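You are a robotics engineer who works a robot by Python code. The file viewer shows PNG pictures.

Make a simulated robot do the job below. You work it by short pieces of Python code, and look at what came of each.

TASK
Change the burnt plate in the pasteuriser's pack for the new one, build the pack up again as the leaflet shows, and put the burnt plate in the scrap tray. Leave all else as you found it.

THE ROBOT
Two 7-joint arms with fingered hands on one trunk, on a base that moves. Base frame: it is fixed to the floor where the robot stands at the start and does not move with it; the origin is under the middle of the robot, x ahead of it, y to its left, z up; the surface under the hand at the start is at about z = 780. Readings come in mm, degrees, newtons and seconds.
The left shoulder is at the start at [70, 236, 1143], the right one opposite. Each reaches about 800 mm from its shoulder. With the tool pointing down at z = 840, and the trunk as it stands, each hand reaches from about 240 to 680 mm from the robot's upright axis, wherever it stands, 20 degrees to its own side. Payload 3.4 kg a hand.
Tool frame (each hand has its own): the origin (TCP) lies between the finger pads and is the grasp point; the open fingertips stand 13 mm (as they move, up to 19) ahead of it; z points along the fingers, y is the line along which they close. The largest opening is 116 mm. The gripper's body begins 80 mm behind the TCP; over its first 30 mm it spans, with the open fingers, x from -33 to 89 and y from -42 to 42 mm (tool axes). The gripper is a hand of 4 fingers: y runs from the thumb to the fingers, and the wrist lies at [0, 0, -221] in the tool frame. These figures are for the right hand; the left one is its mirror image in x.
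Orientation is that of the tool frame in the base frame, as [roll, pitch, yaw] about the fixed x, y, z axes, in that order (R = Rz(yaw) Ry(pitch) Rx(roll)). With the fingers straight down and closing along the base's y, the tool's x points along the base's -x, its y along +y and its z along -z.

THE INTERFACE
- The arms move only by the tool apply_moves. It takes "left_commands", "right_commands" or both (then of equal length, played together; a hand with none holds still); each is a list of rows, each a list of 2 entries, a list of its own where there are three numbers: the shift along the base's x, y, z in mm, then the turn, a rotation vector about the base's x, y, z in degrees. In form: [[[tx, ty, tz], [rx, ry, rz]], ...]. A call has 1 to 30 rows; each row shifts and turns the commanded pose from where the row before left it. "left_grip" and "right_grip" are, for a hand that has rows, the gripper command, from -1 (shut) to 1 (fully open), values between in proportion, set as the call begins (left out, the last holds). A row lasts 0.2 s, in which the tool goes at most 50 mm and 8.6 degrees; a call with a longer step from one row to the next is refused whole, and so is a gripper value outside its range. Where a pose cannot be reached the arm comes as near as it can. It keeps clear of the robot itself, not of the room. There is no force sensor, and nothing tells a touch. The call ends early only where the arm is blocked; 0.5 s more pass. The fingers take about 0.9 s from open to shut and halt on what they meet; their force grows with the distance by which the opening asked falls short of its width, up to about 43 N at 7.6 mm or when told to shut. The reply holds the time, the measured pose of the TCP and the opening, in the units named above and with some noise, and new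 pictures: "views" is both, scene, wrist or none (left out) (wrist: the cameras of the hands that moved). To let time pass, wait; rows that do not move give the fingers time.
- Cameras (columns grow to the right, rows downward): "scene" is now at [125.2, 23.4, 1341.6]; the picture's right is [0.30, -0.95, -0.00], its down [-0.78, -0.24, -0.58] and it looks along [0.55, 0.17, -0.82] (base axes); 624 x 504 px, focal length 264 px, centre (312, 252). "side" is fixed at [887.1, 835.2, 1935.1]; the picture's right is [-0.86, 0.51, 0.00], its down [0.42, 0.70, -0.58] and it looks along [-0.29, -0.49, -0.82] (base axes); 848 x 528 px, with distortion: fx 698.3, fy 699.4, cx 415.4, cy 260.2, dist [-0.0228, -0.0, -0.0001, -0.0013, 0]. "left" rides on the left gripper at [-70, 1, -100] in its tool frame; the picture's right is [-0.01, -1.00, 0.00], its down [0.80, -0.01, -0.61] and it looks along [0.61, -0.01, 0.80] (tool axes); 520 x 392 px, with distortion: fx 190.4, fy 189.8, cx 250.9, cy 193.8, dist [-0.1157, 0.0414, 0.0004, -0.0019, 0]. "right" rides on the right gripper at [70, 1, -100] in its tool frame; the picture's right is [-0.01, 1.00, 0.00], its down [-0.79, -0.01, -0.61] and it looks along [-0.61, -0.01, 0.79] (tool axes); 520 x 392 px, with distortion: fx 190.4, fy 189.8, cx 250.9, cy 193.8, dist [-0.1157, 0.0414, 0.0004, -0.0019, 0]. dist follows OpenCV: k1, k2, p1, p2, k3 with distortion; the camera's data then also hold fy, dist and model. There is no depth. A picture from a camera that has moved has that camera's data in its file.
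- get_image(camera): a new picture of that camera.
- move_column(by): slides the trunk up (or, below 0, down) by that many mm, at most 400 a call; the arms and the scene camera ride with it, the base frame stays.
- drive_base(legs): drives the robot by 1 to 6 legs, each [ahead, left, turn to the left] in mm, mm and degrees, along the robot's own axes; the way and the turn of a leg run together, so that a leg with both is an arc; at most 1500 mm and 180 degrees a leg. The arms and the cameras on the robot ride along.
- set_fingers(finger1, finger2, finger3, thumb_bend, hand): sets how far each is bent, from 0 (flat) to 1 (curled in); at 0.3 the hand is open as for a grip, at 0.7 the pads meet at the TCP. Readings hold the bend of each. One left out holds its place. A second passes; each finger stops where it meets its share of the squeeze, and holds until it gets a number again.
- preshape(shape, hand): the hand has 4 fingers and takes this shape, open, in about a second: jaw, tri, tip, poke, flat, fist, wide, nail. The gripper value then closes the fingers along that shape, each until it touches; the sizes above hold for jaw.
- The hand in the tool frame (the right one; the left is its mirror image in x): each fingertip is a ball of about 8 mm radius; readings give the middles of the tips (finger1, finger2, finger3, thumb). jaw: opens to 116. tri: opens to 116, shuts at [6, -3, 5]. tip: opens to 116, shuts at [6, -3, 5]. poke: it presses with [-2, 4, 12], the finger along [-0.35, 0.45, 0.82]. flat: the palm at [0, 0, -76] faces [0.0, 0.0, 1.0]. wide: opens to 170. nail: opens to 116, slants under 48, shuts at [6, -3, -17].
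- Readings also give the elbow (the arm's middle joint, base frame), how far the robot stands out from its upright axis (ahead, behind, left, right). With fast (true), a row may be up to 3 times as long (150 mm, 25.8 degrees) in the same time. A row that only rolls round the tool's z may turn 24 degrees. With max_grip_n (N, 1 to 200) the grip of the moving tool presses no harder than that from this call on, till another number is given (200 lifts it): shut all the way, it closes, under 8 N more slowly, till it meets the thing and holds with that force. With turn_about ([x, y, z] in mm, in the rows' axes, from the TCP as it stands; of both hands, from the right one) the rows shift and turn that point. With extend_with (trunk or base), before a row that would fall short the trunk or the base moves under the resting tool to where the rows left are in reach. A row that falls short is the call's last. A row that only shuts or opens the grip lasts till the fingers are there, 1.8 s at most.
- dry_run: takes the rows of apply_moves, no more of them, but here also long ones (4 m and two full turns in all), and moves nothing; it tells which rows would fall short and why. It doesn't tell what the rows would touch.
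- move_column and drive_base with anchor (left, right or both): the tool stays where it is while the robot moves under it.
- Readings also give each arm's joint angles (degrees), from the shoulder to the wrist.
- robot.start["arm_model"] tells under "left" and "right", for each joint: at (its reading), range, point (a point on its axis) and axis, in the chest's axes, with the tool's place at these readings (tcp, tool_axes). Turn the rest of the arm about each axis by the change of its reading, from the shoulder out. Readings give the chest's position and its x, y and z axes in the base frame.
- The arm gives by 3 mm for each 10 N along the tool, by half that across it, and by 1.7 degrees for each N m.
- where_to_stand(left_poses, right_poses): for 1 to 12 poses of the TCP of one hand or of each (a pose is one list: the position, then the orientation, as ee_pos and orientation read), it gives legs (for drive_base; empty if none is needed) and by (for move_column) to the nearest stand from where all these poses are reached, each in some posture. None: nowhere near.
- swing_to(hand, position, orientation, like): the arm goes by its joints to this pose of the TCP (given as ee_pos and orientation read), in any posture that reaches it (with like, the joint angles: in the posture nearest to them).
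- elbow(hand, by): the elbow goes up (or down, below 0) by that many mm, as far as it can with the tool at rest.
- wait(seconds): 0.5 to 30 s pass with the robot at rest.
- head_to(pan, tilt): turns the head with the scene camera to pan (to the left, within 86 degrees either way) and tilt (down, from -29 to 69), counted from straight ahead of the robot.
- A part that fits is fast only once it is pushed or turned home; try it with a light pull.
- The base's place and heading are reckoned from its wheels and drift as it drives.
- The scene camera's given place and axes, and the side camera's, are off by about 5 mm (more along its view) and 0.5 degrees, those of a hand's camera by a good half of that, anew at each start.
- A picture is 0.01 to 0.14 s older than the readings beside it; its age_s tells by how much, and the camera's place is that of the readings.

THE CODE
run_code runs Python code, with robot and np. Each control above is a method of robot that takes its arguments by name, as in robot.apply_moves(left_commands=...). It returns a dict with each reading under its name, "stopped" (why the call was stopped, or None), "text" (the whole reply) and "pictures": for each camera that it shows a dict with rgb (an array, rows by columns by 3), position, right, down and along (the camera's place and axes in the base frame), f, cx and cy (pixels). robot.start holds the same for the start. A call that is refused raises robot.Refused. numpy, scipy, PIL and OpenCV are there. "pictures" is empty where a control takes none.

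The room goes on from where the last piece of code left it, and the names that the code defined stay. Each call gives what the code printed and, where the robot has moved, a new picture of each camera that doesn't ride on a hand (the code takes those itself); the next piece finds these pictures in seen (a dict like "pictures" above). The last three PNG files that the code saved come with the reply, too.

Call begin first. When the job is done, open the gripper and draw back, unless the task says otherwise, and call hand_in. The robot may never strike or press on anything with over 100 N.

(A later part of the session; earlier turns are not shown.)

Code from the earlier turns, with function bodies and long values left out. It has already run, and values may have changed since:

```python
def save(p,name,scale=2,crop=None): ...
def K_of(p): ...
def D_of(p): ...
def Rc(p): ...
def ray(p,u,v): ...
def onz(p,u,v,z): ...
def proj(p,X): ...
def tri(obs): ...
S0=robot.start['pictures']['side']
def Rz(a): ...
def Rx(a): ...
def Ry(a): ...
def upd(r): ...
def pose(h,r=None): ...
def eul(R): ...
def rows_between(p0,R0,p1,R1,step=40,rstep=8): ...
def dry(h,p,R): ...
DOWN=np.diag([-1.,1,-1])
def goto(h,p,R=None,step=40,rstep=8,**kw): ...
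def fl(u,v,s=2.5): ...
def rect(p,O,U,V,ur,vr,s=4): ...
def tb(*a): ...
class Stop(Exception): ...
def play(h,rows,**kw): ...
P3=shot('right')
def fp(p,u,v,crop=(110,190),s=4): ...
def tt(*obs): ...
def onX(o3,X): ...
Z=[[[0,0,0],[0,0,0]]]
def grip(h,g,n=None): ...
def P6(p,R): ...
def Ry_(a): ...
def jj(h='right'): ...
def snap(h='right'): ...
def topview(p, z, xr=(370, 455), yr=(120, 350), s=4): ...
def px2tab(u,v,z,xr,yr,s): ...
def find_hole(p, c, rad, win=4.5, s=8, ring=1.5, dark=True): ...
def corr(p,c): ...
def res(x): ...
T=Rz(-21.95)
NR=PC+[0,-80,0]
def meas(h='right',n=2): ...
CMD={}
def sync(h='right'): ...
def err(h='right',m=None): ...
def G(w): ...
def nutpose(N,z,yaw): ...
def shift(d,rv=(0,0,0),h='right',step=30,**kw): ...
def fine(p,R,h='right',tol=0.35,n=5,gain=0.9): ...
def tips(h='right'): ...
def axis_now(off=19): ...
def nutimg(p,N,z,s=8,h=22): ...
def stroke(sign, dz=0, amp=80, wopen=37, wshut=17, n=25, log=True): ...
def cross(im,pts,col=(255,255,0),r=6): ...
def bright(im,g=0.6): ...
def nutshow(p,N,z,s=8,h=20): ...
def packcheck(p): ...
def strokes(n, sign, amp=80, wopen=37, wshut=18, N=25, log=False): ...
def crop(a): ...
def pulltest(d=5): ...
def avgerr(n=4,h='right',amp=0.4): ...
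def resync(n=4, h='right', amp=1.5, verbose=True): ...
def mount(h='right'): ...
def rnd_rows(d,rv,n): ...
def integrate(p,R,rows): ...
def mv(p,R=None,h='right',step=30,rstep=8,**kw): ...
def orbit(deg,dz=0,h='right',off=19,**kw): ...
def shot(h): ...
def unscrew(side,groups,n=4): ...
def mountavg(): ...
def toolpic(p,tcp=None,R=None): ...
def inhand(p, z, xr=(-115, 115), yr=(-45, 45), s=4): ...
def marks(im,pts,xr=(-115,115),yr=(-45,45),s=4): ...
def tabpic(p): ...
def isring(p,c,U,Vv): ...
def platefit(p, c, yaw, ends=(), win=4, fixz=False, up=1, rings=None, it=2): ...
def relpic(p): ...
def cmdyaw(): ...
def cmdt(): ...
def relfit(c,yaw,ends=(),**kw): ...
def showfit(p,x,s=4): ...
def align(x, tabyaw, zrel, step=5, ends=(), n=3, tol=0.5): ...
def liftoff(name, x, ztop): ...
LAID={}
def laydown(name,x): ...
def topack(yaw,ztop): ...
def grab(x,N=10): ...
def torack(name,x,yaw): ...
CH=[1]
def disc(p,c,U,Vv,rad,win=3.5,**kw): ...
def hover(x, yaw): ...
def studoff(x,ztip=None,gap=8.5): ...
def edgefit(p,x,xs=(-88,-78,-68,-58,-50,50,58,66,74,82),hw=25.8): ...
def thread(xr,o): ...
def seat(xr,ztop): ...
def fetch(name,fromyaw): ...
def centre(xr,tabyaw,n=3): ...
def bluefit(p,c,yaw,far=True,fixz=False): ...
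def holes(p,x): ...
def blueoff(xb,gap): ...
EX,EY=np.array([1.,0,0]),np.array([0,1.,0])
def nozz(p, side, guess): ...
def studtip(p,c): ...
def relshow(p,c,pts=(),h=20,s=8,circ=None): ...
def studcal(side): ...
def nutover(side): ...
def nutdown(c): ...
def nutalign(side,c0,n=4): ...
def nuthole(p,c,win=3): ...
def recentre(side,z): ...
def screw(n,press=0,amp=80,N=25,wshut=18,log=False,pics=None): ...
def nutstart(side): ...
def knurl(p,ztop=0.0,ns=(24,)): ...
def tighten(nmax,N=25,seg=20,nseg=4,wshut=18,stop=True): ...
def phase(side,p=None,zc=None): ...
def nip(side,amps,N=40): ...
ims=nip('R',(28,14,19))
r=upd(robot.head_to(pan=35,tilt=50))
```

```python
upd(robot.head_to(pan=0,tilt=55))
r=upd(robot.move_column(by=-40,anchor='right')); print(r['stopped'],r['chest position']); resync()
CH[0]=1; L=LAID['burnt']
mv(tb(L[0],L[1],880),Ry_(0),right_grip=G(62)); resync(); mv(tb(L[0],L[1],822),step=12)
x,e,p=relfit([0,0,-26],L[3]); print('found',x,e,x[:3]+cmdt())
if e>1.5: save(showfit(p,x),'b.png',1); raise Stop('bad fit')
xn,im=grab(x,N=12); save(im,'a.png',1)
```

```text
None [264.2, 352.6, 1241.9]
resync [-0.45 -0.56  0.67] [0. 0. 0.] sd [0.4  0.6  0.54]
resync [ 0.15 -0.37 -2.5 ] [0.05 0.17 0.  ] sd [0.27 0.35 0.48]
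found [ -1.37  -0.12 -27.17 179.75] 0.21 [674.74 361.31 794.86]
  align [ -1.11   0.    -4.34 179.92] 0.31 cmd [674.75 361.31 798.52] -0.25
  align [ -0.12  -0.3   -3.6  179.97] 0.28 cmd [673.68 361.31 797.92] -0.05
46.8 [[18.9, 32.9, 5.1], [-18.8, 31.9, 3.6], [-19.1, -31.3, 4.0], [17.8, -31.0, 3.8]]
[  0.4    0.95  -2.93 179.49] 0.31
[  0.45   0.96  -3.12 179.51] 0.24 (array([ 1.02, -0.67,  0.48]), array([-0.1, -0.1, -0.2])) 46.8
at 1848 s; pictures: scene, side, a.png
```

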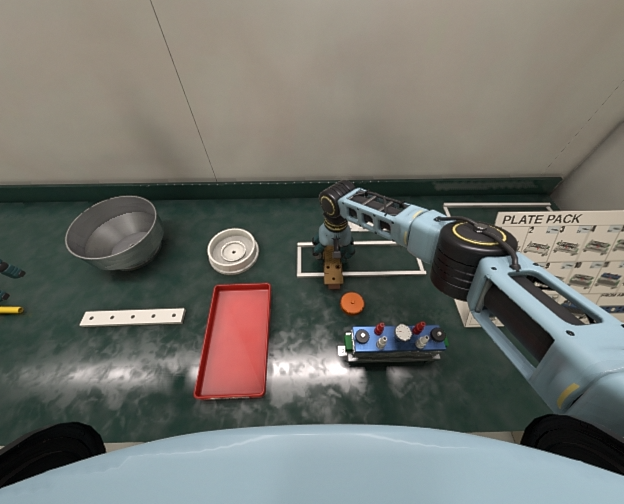

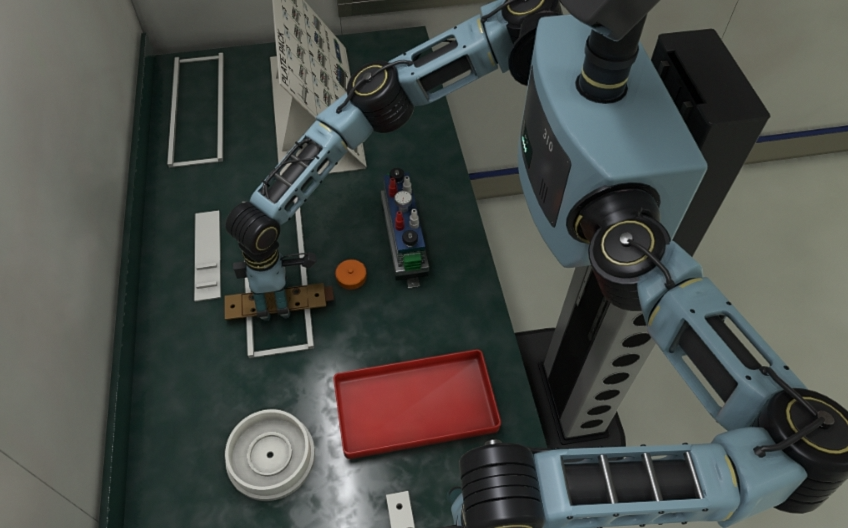

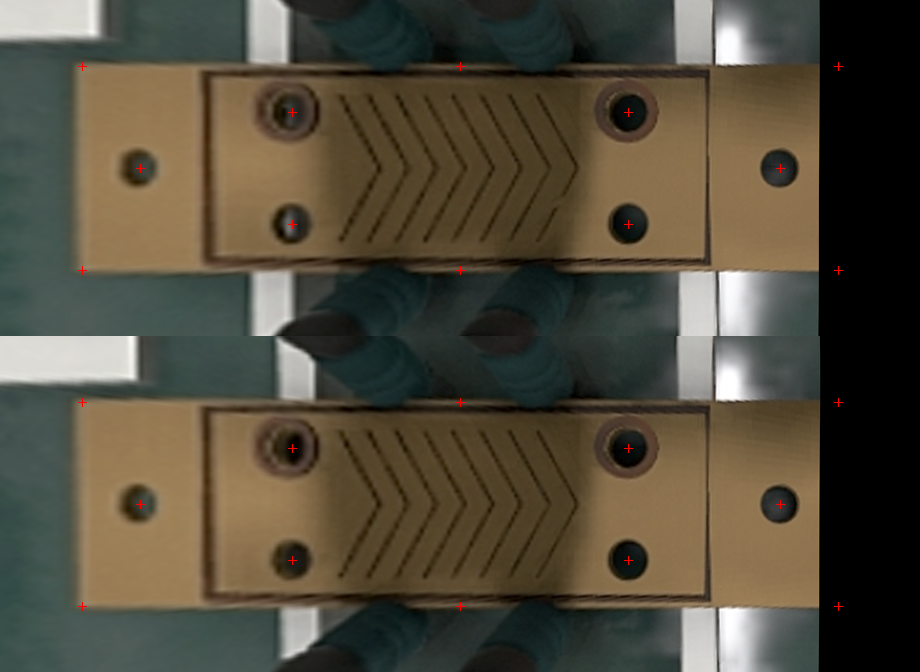

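```python
shift([0,0,30],step=6); mv(tb(660,365,930),step=20)
r=upd(robot.drive_base(legs=[[-150,170,0]])); print(r['stopped'],r['robot x, y, heading'])
if r['stopped']: raise Stop()
sync(); print(cmdt(),cmdyaw(),T.T@pose('left')[0])
r=upd(robot.head_to(pan=0,tilt=55)); CT=r['pictures']['scene']
u,v=proj(CT,tb(297,610,795))[0]; u=int(u);v=int(v)
save(CT,'a.png',10,(u-50,v-25,u+50,v+25))
p=shot('right'); save(bright(topview(p,805,(270,600),(490,730),3),0.8),'b.png',1)
```

```text
None [185.2, 561.8, -21.7]
[510.23 528.79 931.7 ] -0.2500000000000079 [ 270.56 1095.66 1109.7 ]
at 1856 s; pictures: scene, side, a.png, b.png
```

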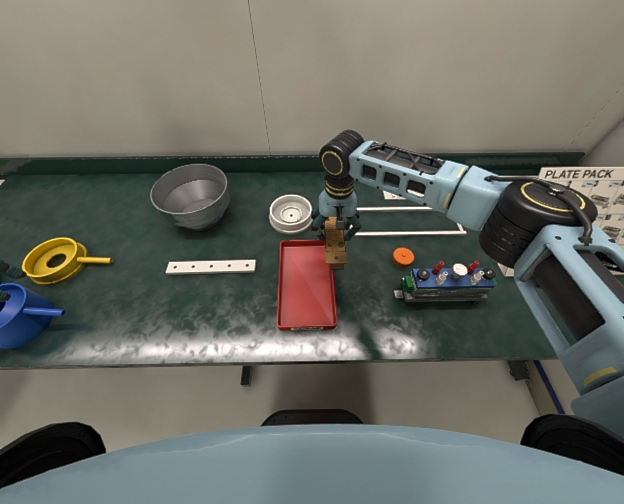

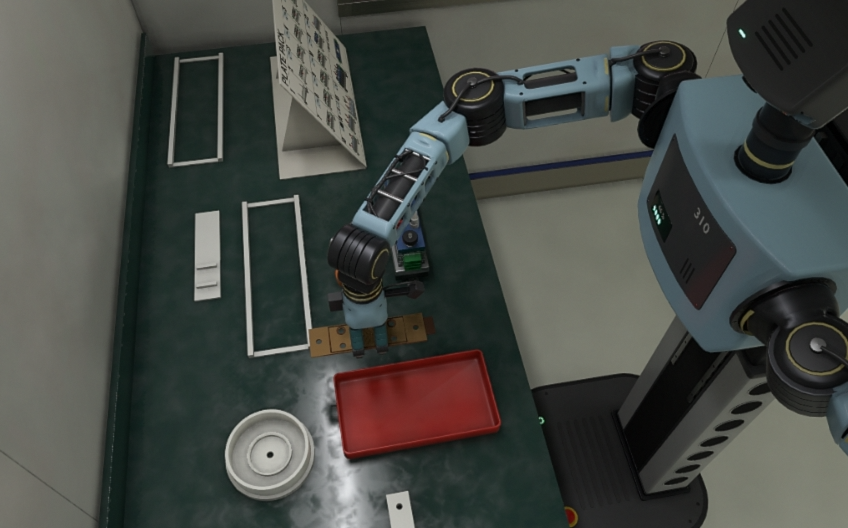

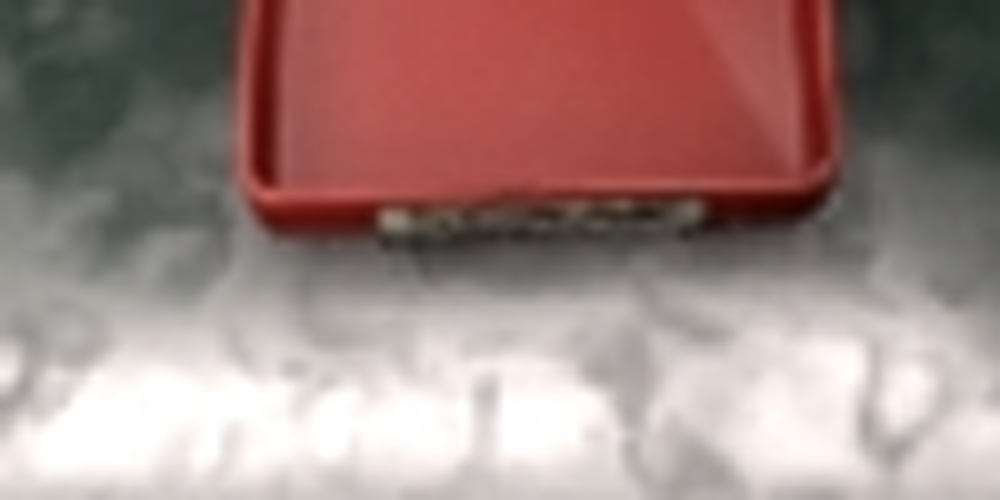

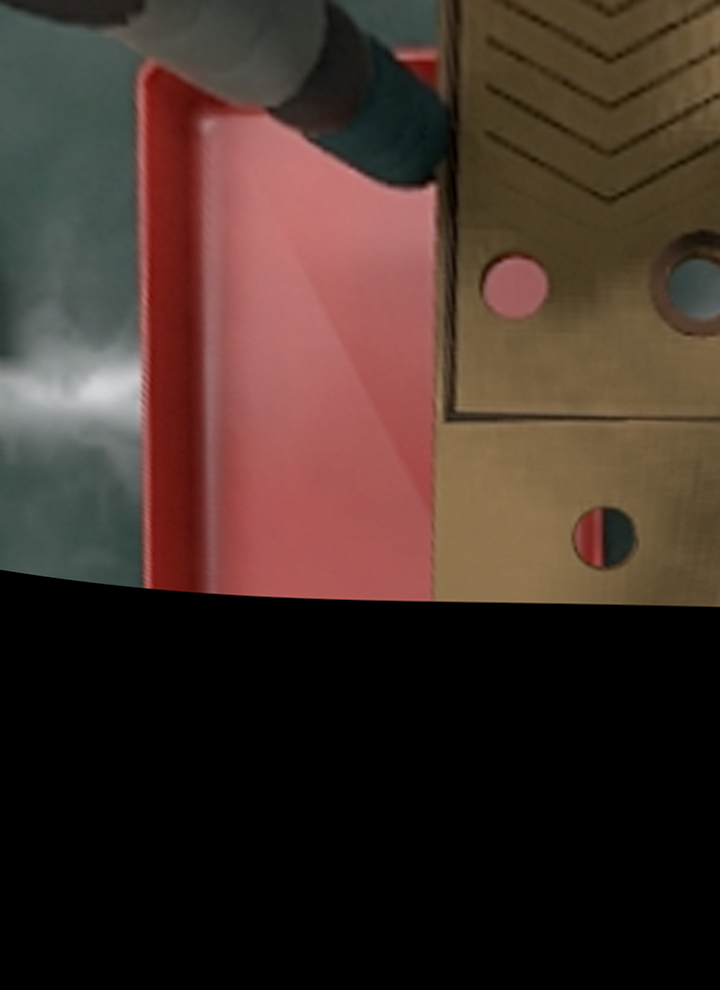

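```python
print(dry('right',tb(265,520,900),Ry_(0))[:200])
mv(tb(400,530,930),Ry_(0),step=20); mv(tb(265,520,900),step=20); mv(tb(265,520,835),step=12); upd(robot.wait(seconds=0.5))
p=shot('right')
save(bright(rect(p,tb(310,690,770),T@-EY,np.array([0,0,1.]),(0,170),(0,50),6),0.7),'a.png',1)
save(bright(topview(p,805,(270,600),(490,730),2.5),0.8),'b.png',1)
```

```text
every row is in reach
right fingertips at the last pose, as now bent (base frame): [[435.0, 420.0, 897.0], [470.0, 407.0, 897.0], [447.0, 348.0, 896.0], [412.0, 362.0, 897.0]]
at 1862 s; pictures: scene, side, a.png, b.png
```

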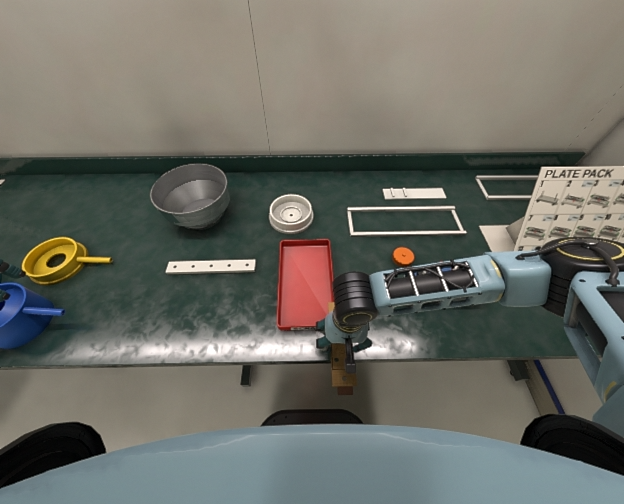

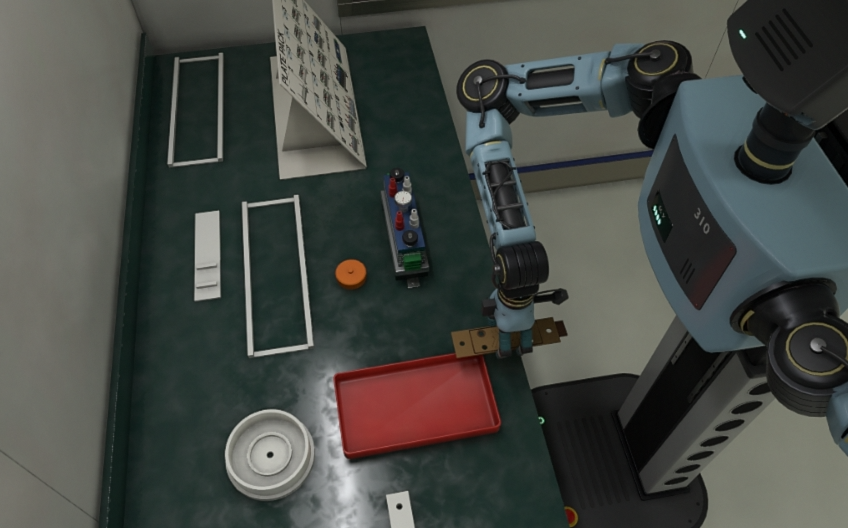

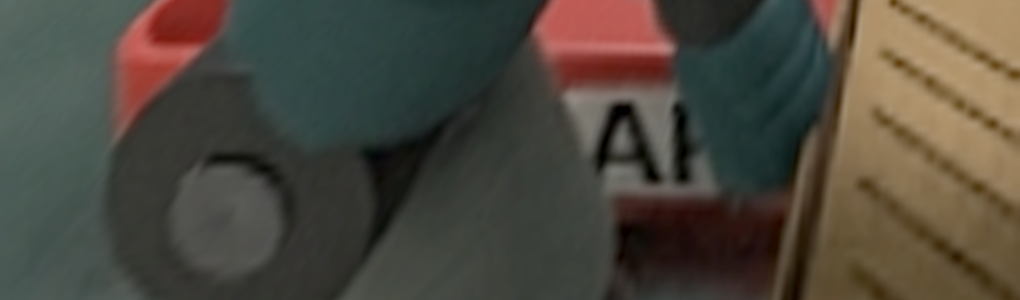

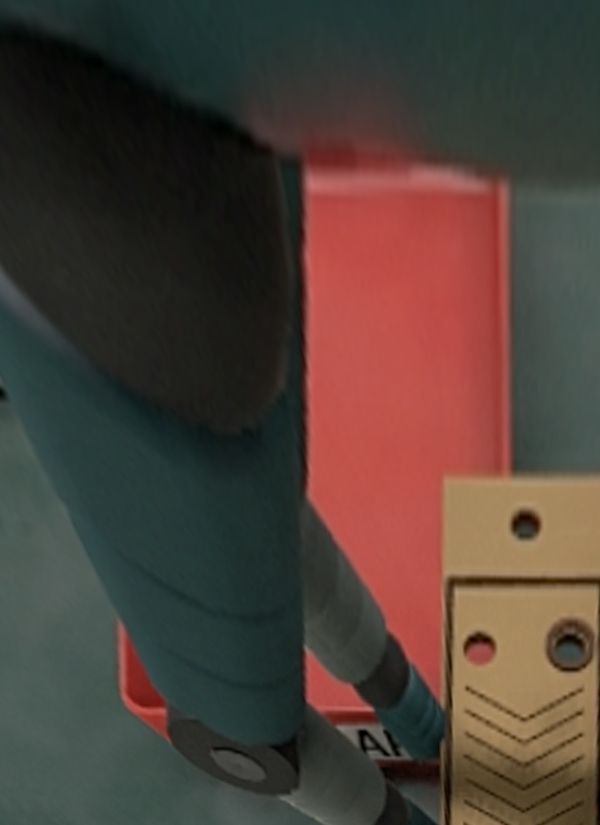

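```python
mv(tb(265,520,880),step=12); mv(tb(456,606,880),step=20); resync(); mv(tb(456,606,830),step=10)
p=shot('right'); save(bright(topview(p,805,(270,620),(490,730),2.5),0.8),'b.png',1)
mv(tb(456,606,803),step=5)
for z in (800,798,796.5,795,793.5):
    mv(tb(456,606,z),step=1); e=err()[0]; print(z,e,T.T@shot('right')['position'])
    if e[2]>1.5: break
```

```text
resync [0.6  0.53 0.07] [-0.1   0.01 -0.3 ] sd [0.25 0.43 0.77]
800 [ 0.18 -0.58  0.42] [386.55 611.   898.16]
798 [0.77 0.63 0.12] [385.91 609.89 896.46]
796.5 [-1.2   0.16  0.22] [384.39 611.53 895.66]
795 [-1.33  0.22  3.12] [385.04 610.71 896.16]
at 1875 s; pictures: scene, side, b.png
```

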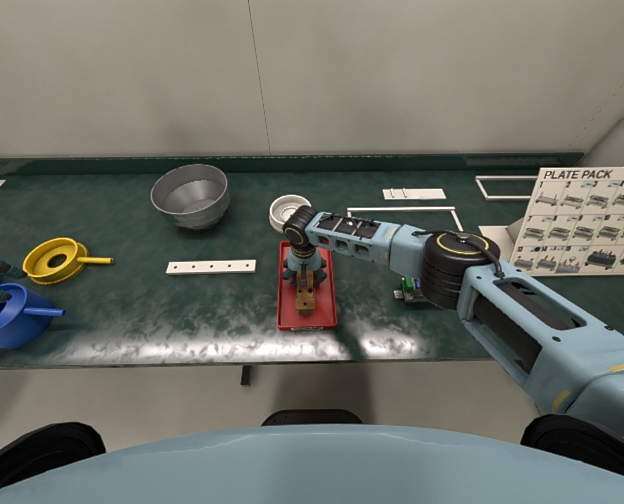

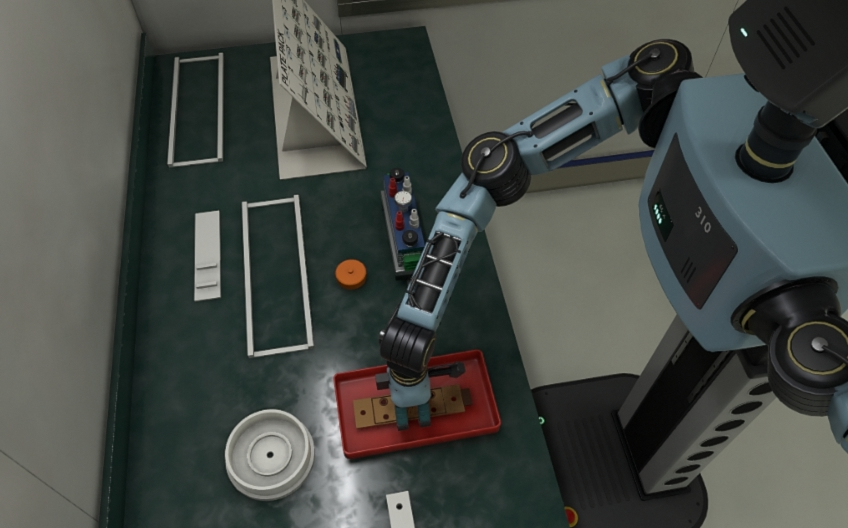

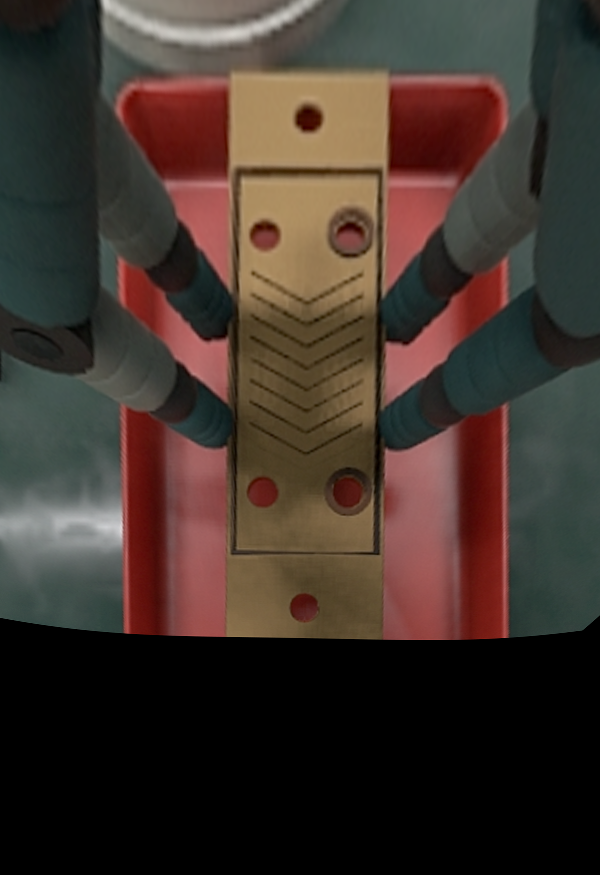

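```python
shift([0,0,2.7]); grip('right',G(60)); shift([0,0,40],step=6); shift([0,0,960-cmdt()[2]],step=25)
upd(robot.preshape(shape='wide',hand='right'))
mv(tb(340,606,900),step=25); upd(robot.wait(seconds=0.5)); p=shot('right'); save(p['rgb'][::-1,::-1],'c.png',2.5,(130,110,410,392))
mv(tb(340,450,975),step=30)
R35=T@Ry(-35)@DOWN
print(dry('right',tb(345,238,965),R35)[:200])
mv(tb(345,238,965),R35); upd(robot.wait(seconds=0.5)); F2=shot('right')
print(packcheck(F2).ravel())
print(dry('right',tb(340,238,850),R35)[:200])
mv(tb(340,238,850),R35,step=15); upd(robot.wait(seconds=0.5)); F3=shot('right')
mv(tb(335,238,975),R35,step=20)
save(F2['rgb'][::-1,::-1],'a.png',4,(110,190,430,392))
save(np.vstack([bright(x['rgb'][::-1,::-1][85:280,100:440],0.75) for x in (F3,P3)]),'b.png',3.2)
```

```text
every row is in reach
right fingertips at the last pose, as now bent (base frame): [[421.0, 183.0, 964.0], [450.0, 174.0, 987.0], [381.0, 1.0, 987.0], [352.0, 12.0, 966.0]]
[-1.52 -3.9  -3.15 -3.28 -2.4  -3.77 -3.77 -2.9 ]
every row is in reach
right fingertips at the last pose, as now bent (base frame): [[420.0, 188.0, 847.0], [448.0, 178.0, 870.0], [379.0, 6.0, 869.0], [350.0, 17.0, 849.0]]
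Traceback (most recent call last):
  File "code92", line 12, in <module>
    mv(tb(335,238,975),R35,step=20)
    ~~^^^^^^^^^^^^^^^^^^^^^^^^^^^^^
  File "code33", line 20, in mv
    CMD[h]=pose(h); raise Stop(r['text'][r['text'].find('out of reach')-12:][:300])
                    ^^^^^^^^^^^^^^^^^^^^^^^^^^^^^^^^^^^^^^^^^^^^^^^^^^^^^^^^^^^^^^^
Stop: 
right hand out of reach, approached as far as the arm can: row 7 (row 7: joint 4 at its end (1 is at the shoulder); short by 19.0 mm and 0.0 degrees)
right joints allow a turn about the tool's z of: [230.0, -230.0]
trunk travel left (down, up): [-746.0, 194.0]
robot x, y, heading: [185.2, 561.8, -2
at 1893 s; pictures: scene, side, c.png
```

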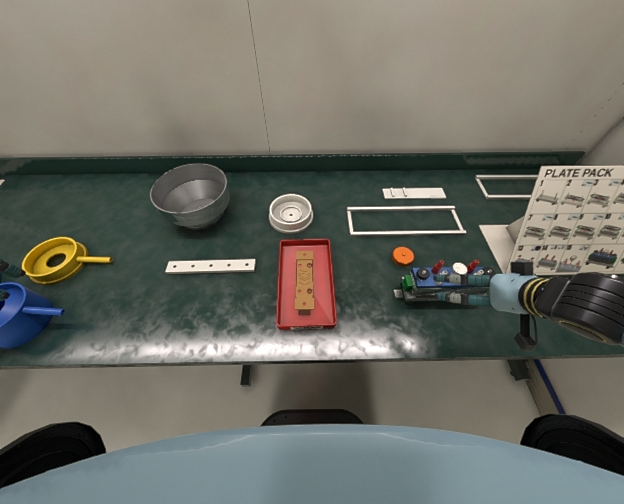

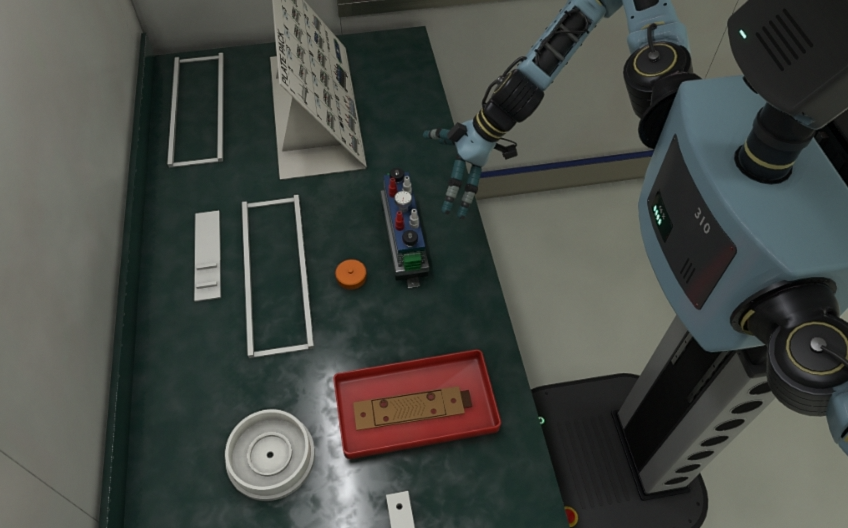

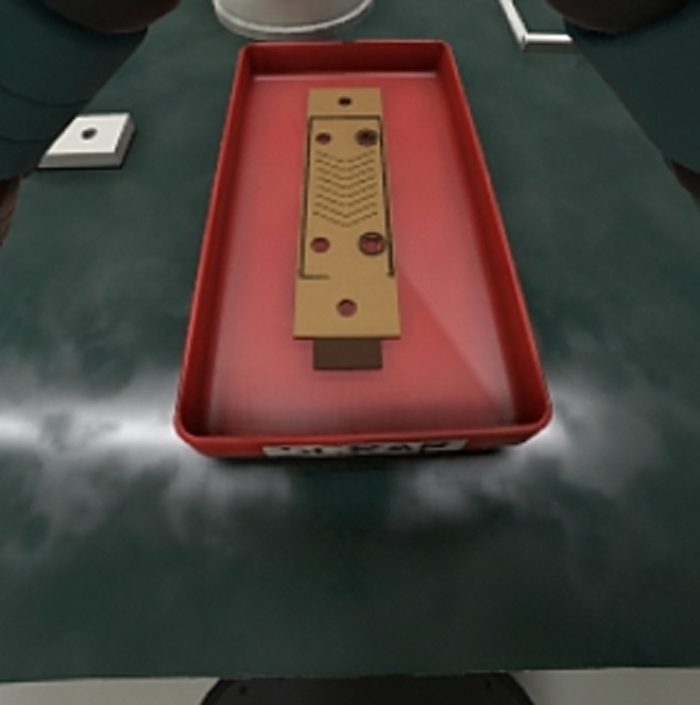

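```python
r=upd(robot.move_column(by=120)); print(r['stopped'])
upd(robot.preshape(shape='jaw',hand='right')); r=grip('right',1,200)
print(T.T@pose('right')[0],T.T@pose('left')[0],r['right_grip_width'],r['left_grip_width'])
save(F2['rgb'][::-1,::-1],'a.png',4,(110,190,430,392))
save(np.vstack([bright(x['rgb'][::-1,::-1][85:280,100:440],0.75) for x in (F3,P3)]),'b.png',3.2)
s=robot.get_image(camera='side')['pictures']['side']['rgb']
save(np.hstack([S0['rgb'][20:528,140:520],s[20:528,140:520]]),'c.png',1.6)
```

```text
None
[ 338.49  236.36 1076.9 ] [ 269.3  1095.04 1229.7 ] 115.4 115.8
at 1896 s; pictures: scene, side, a.png, b.png, c.png
```

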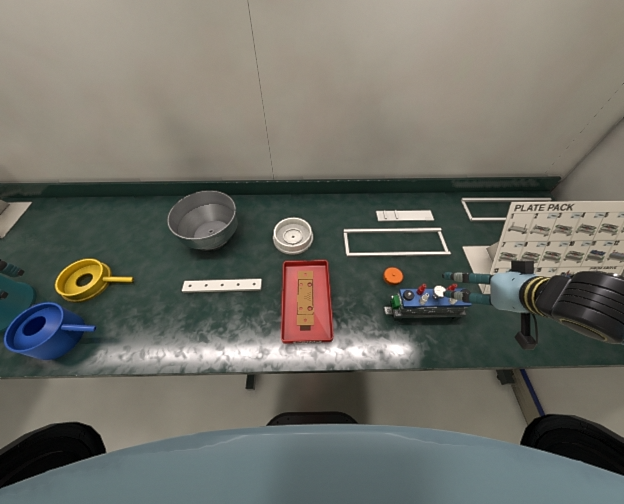

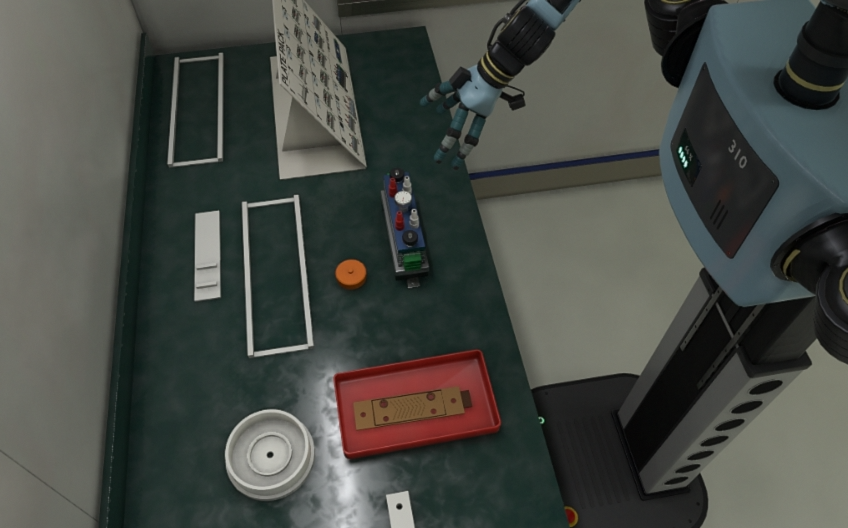

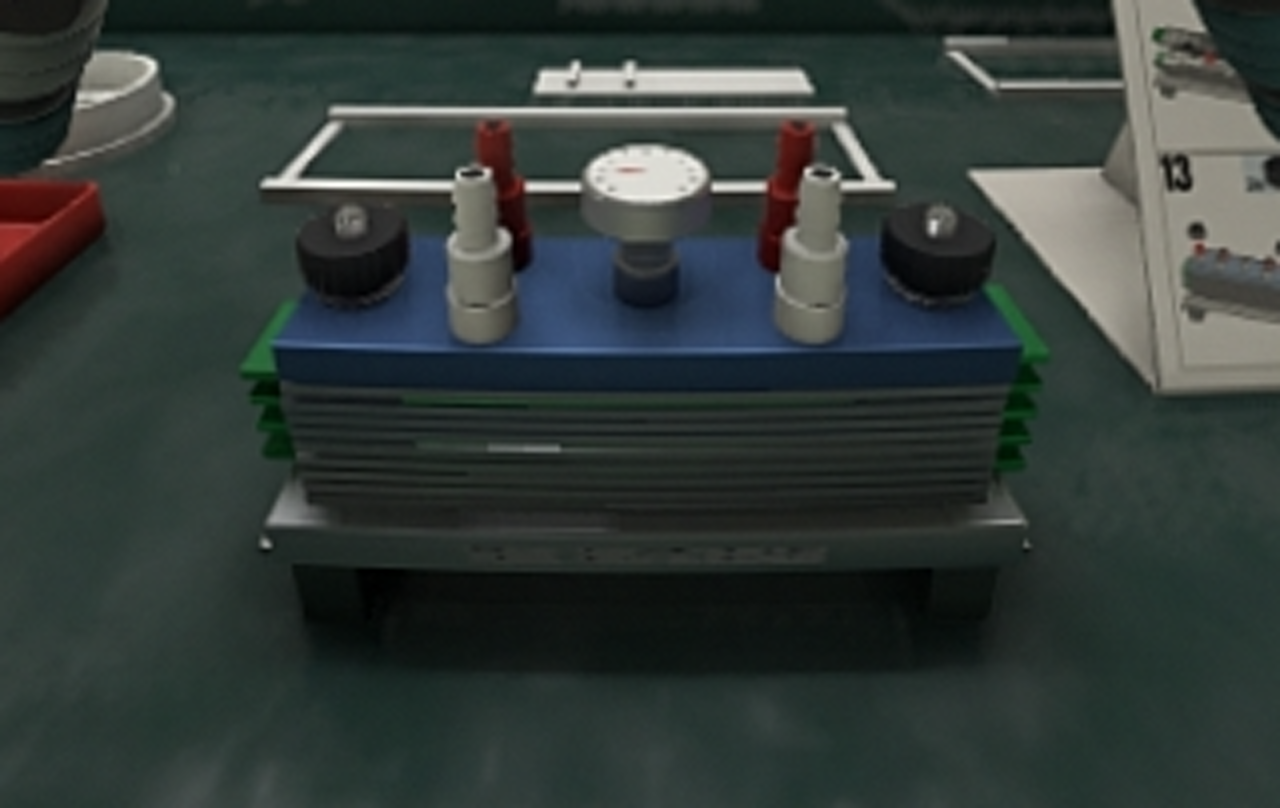

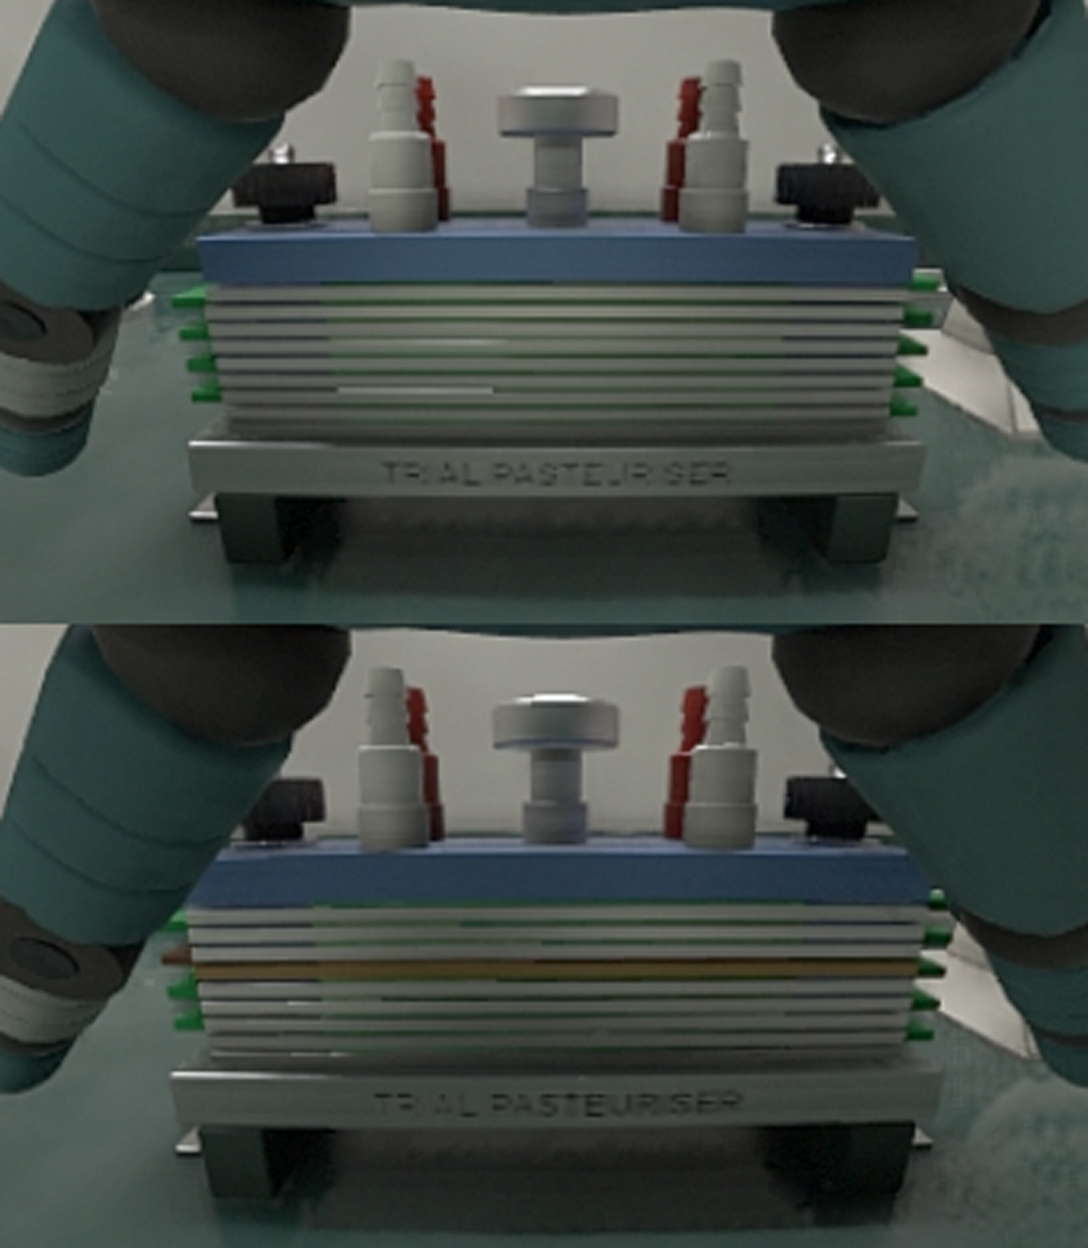

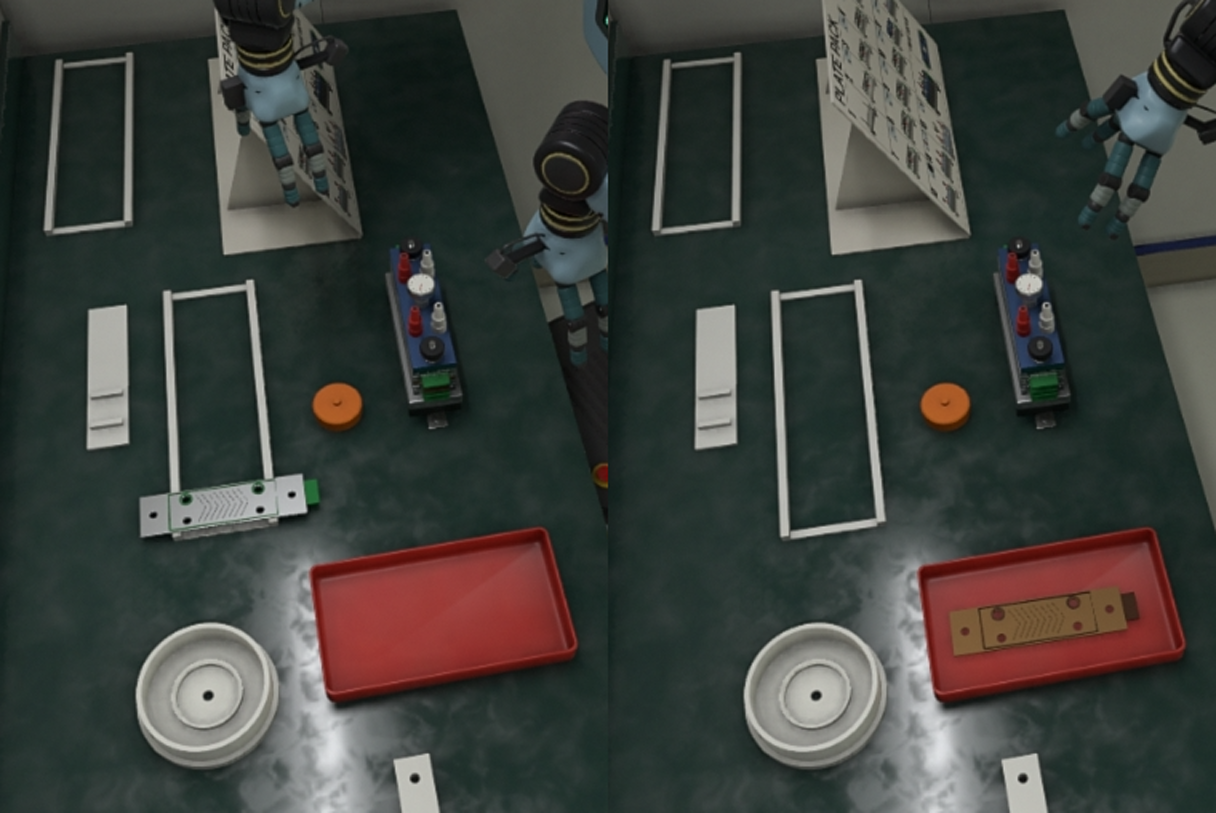

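Request:
hand_in()

```text
Handed in.
```

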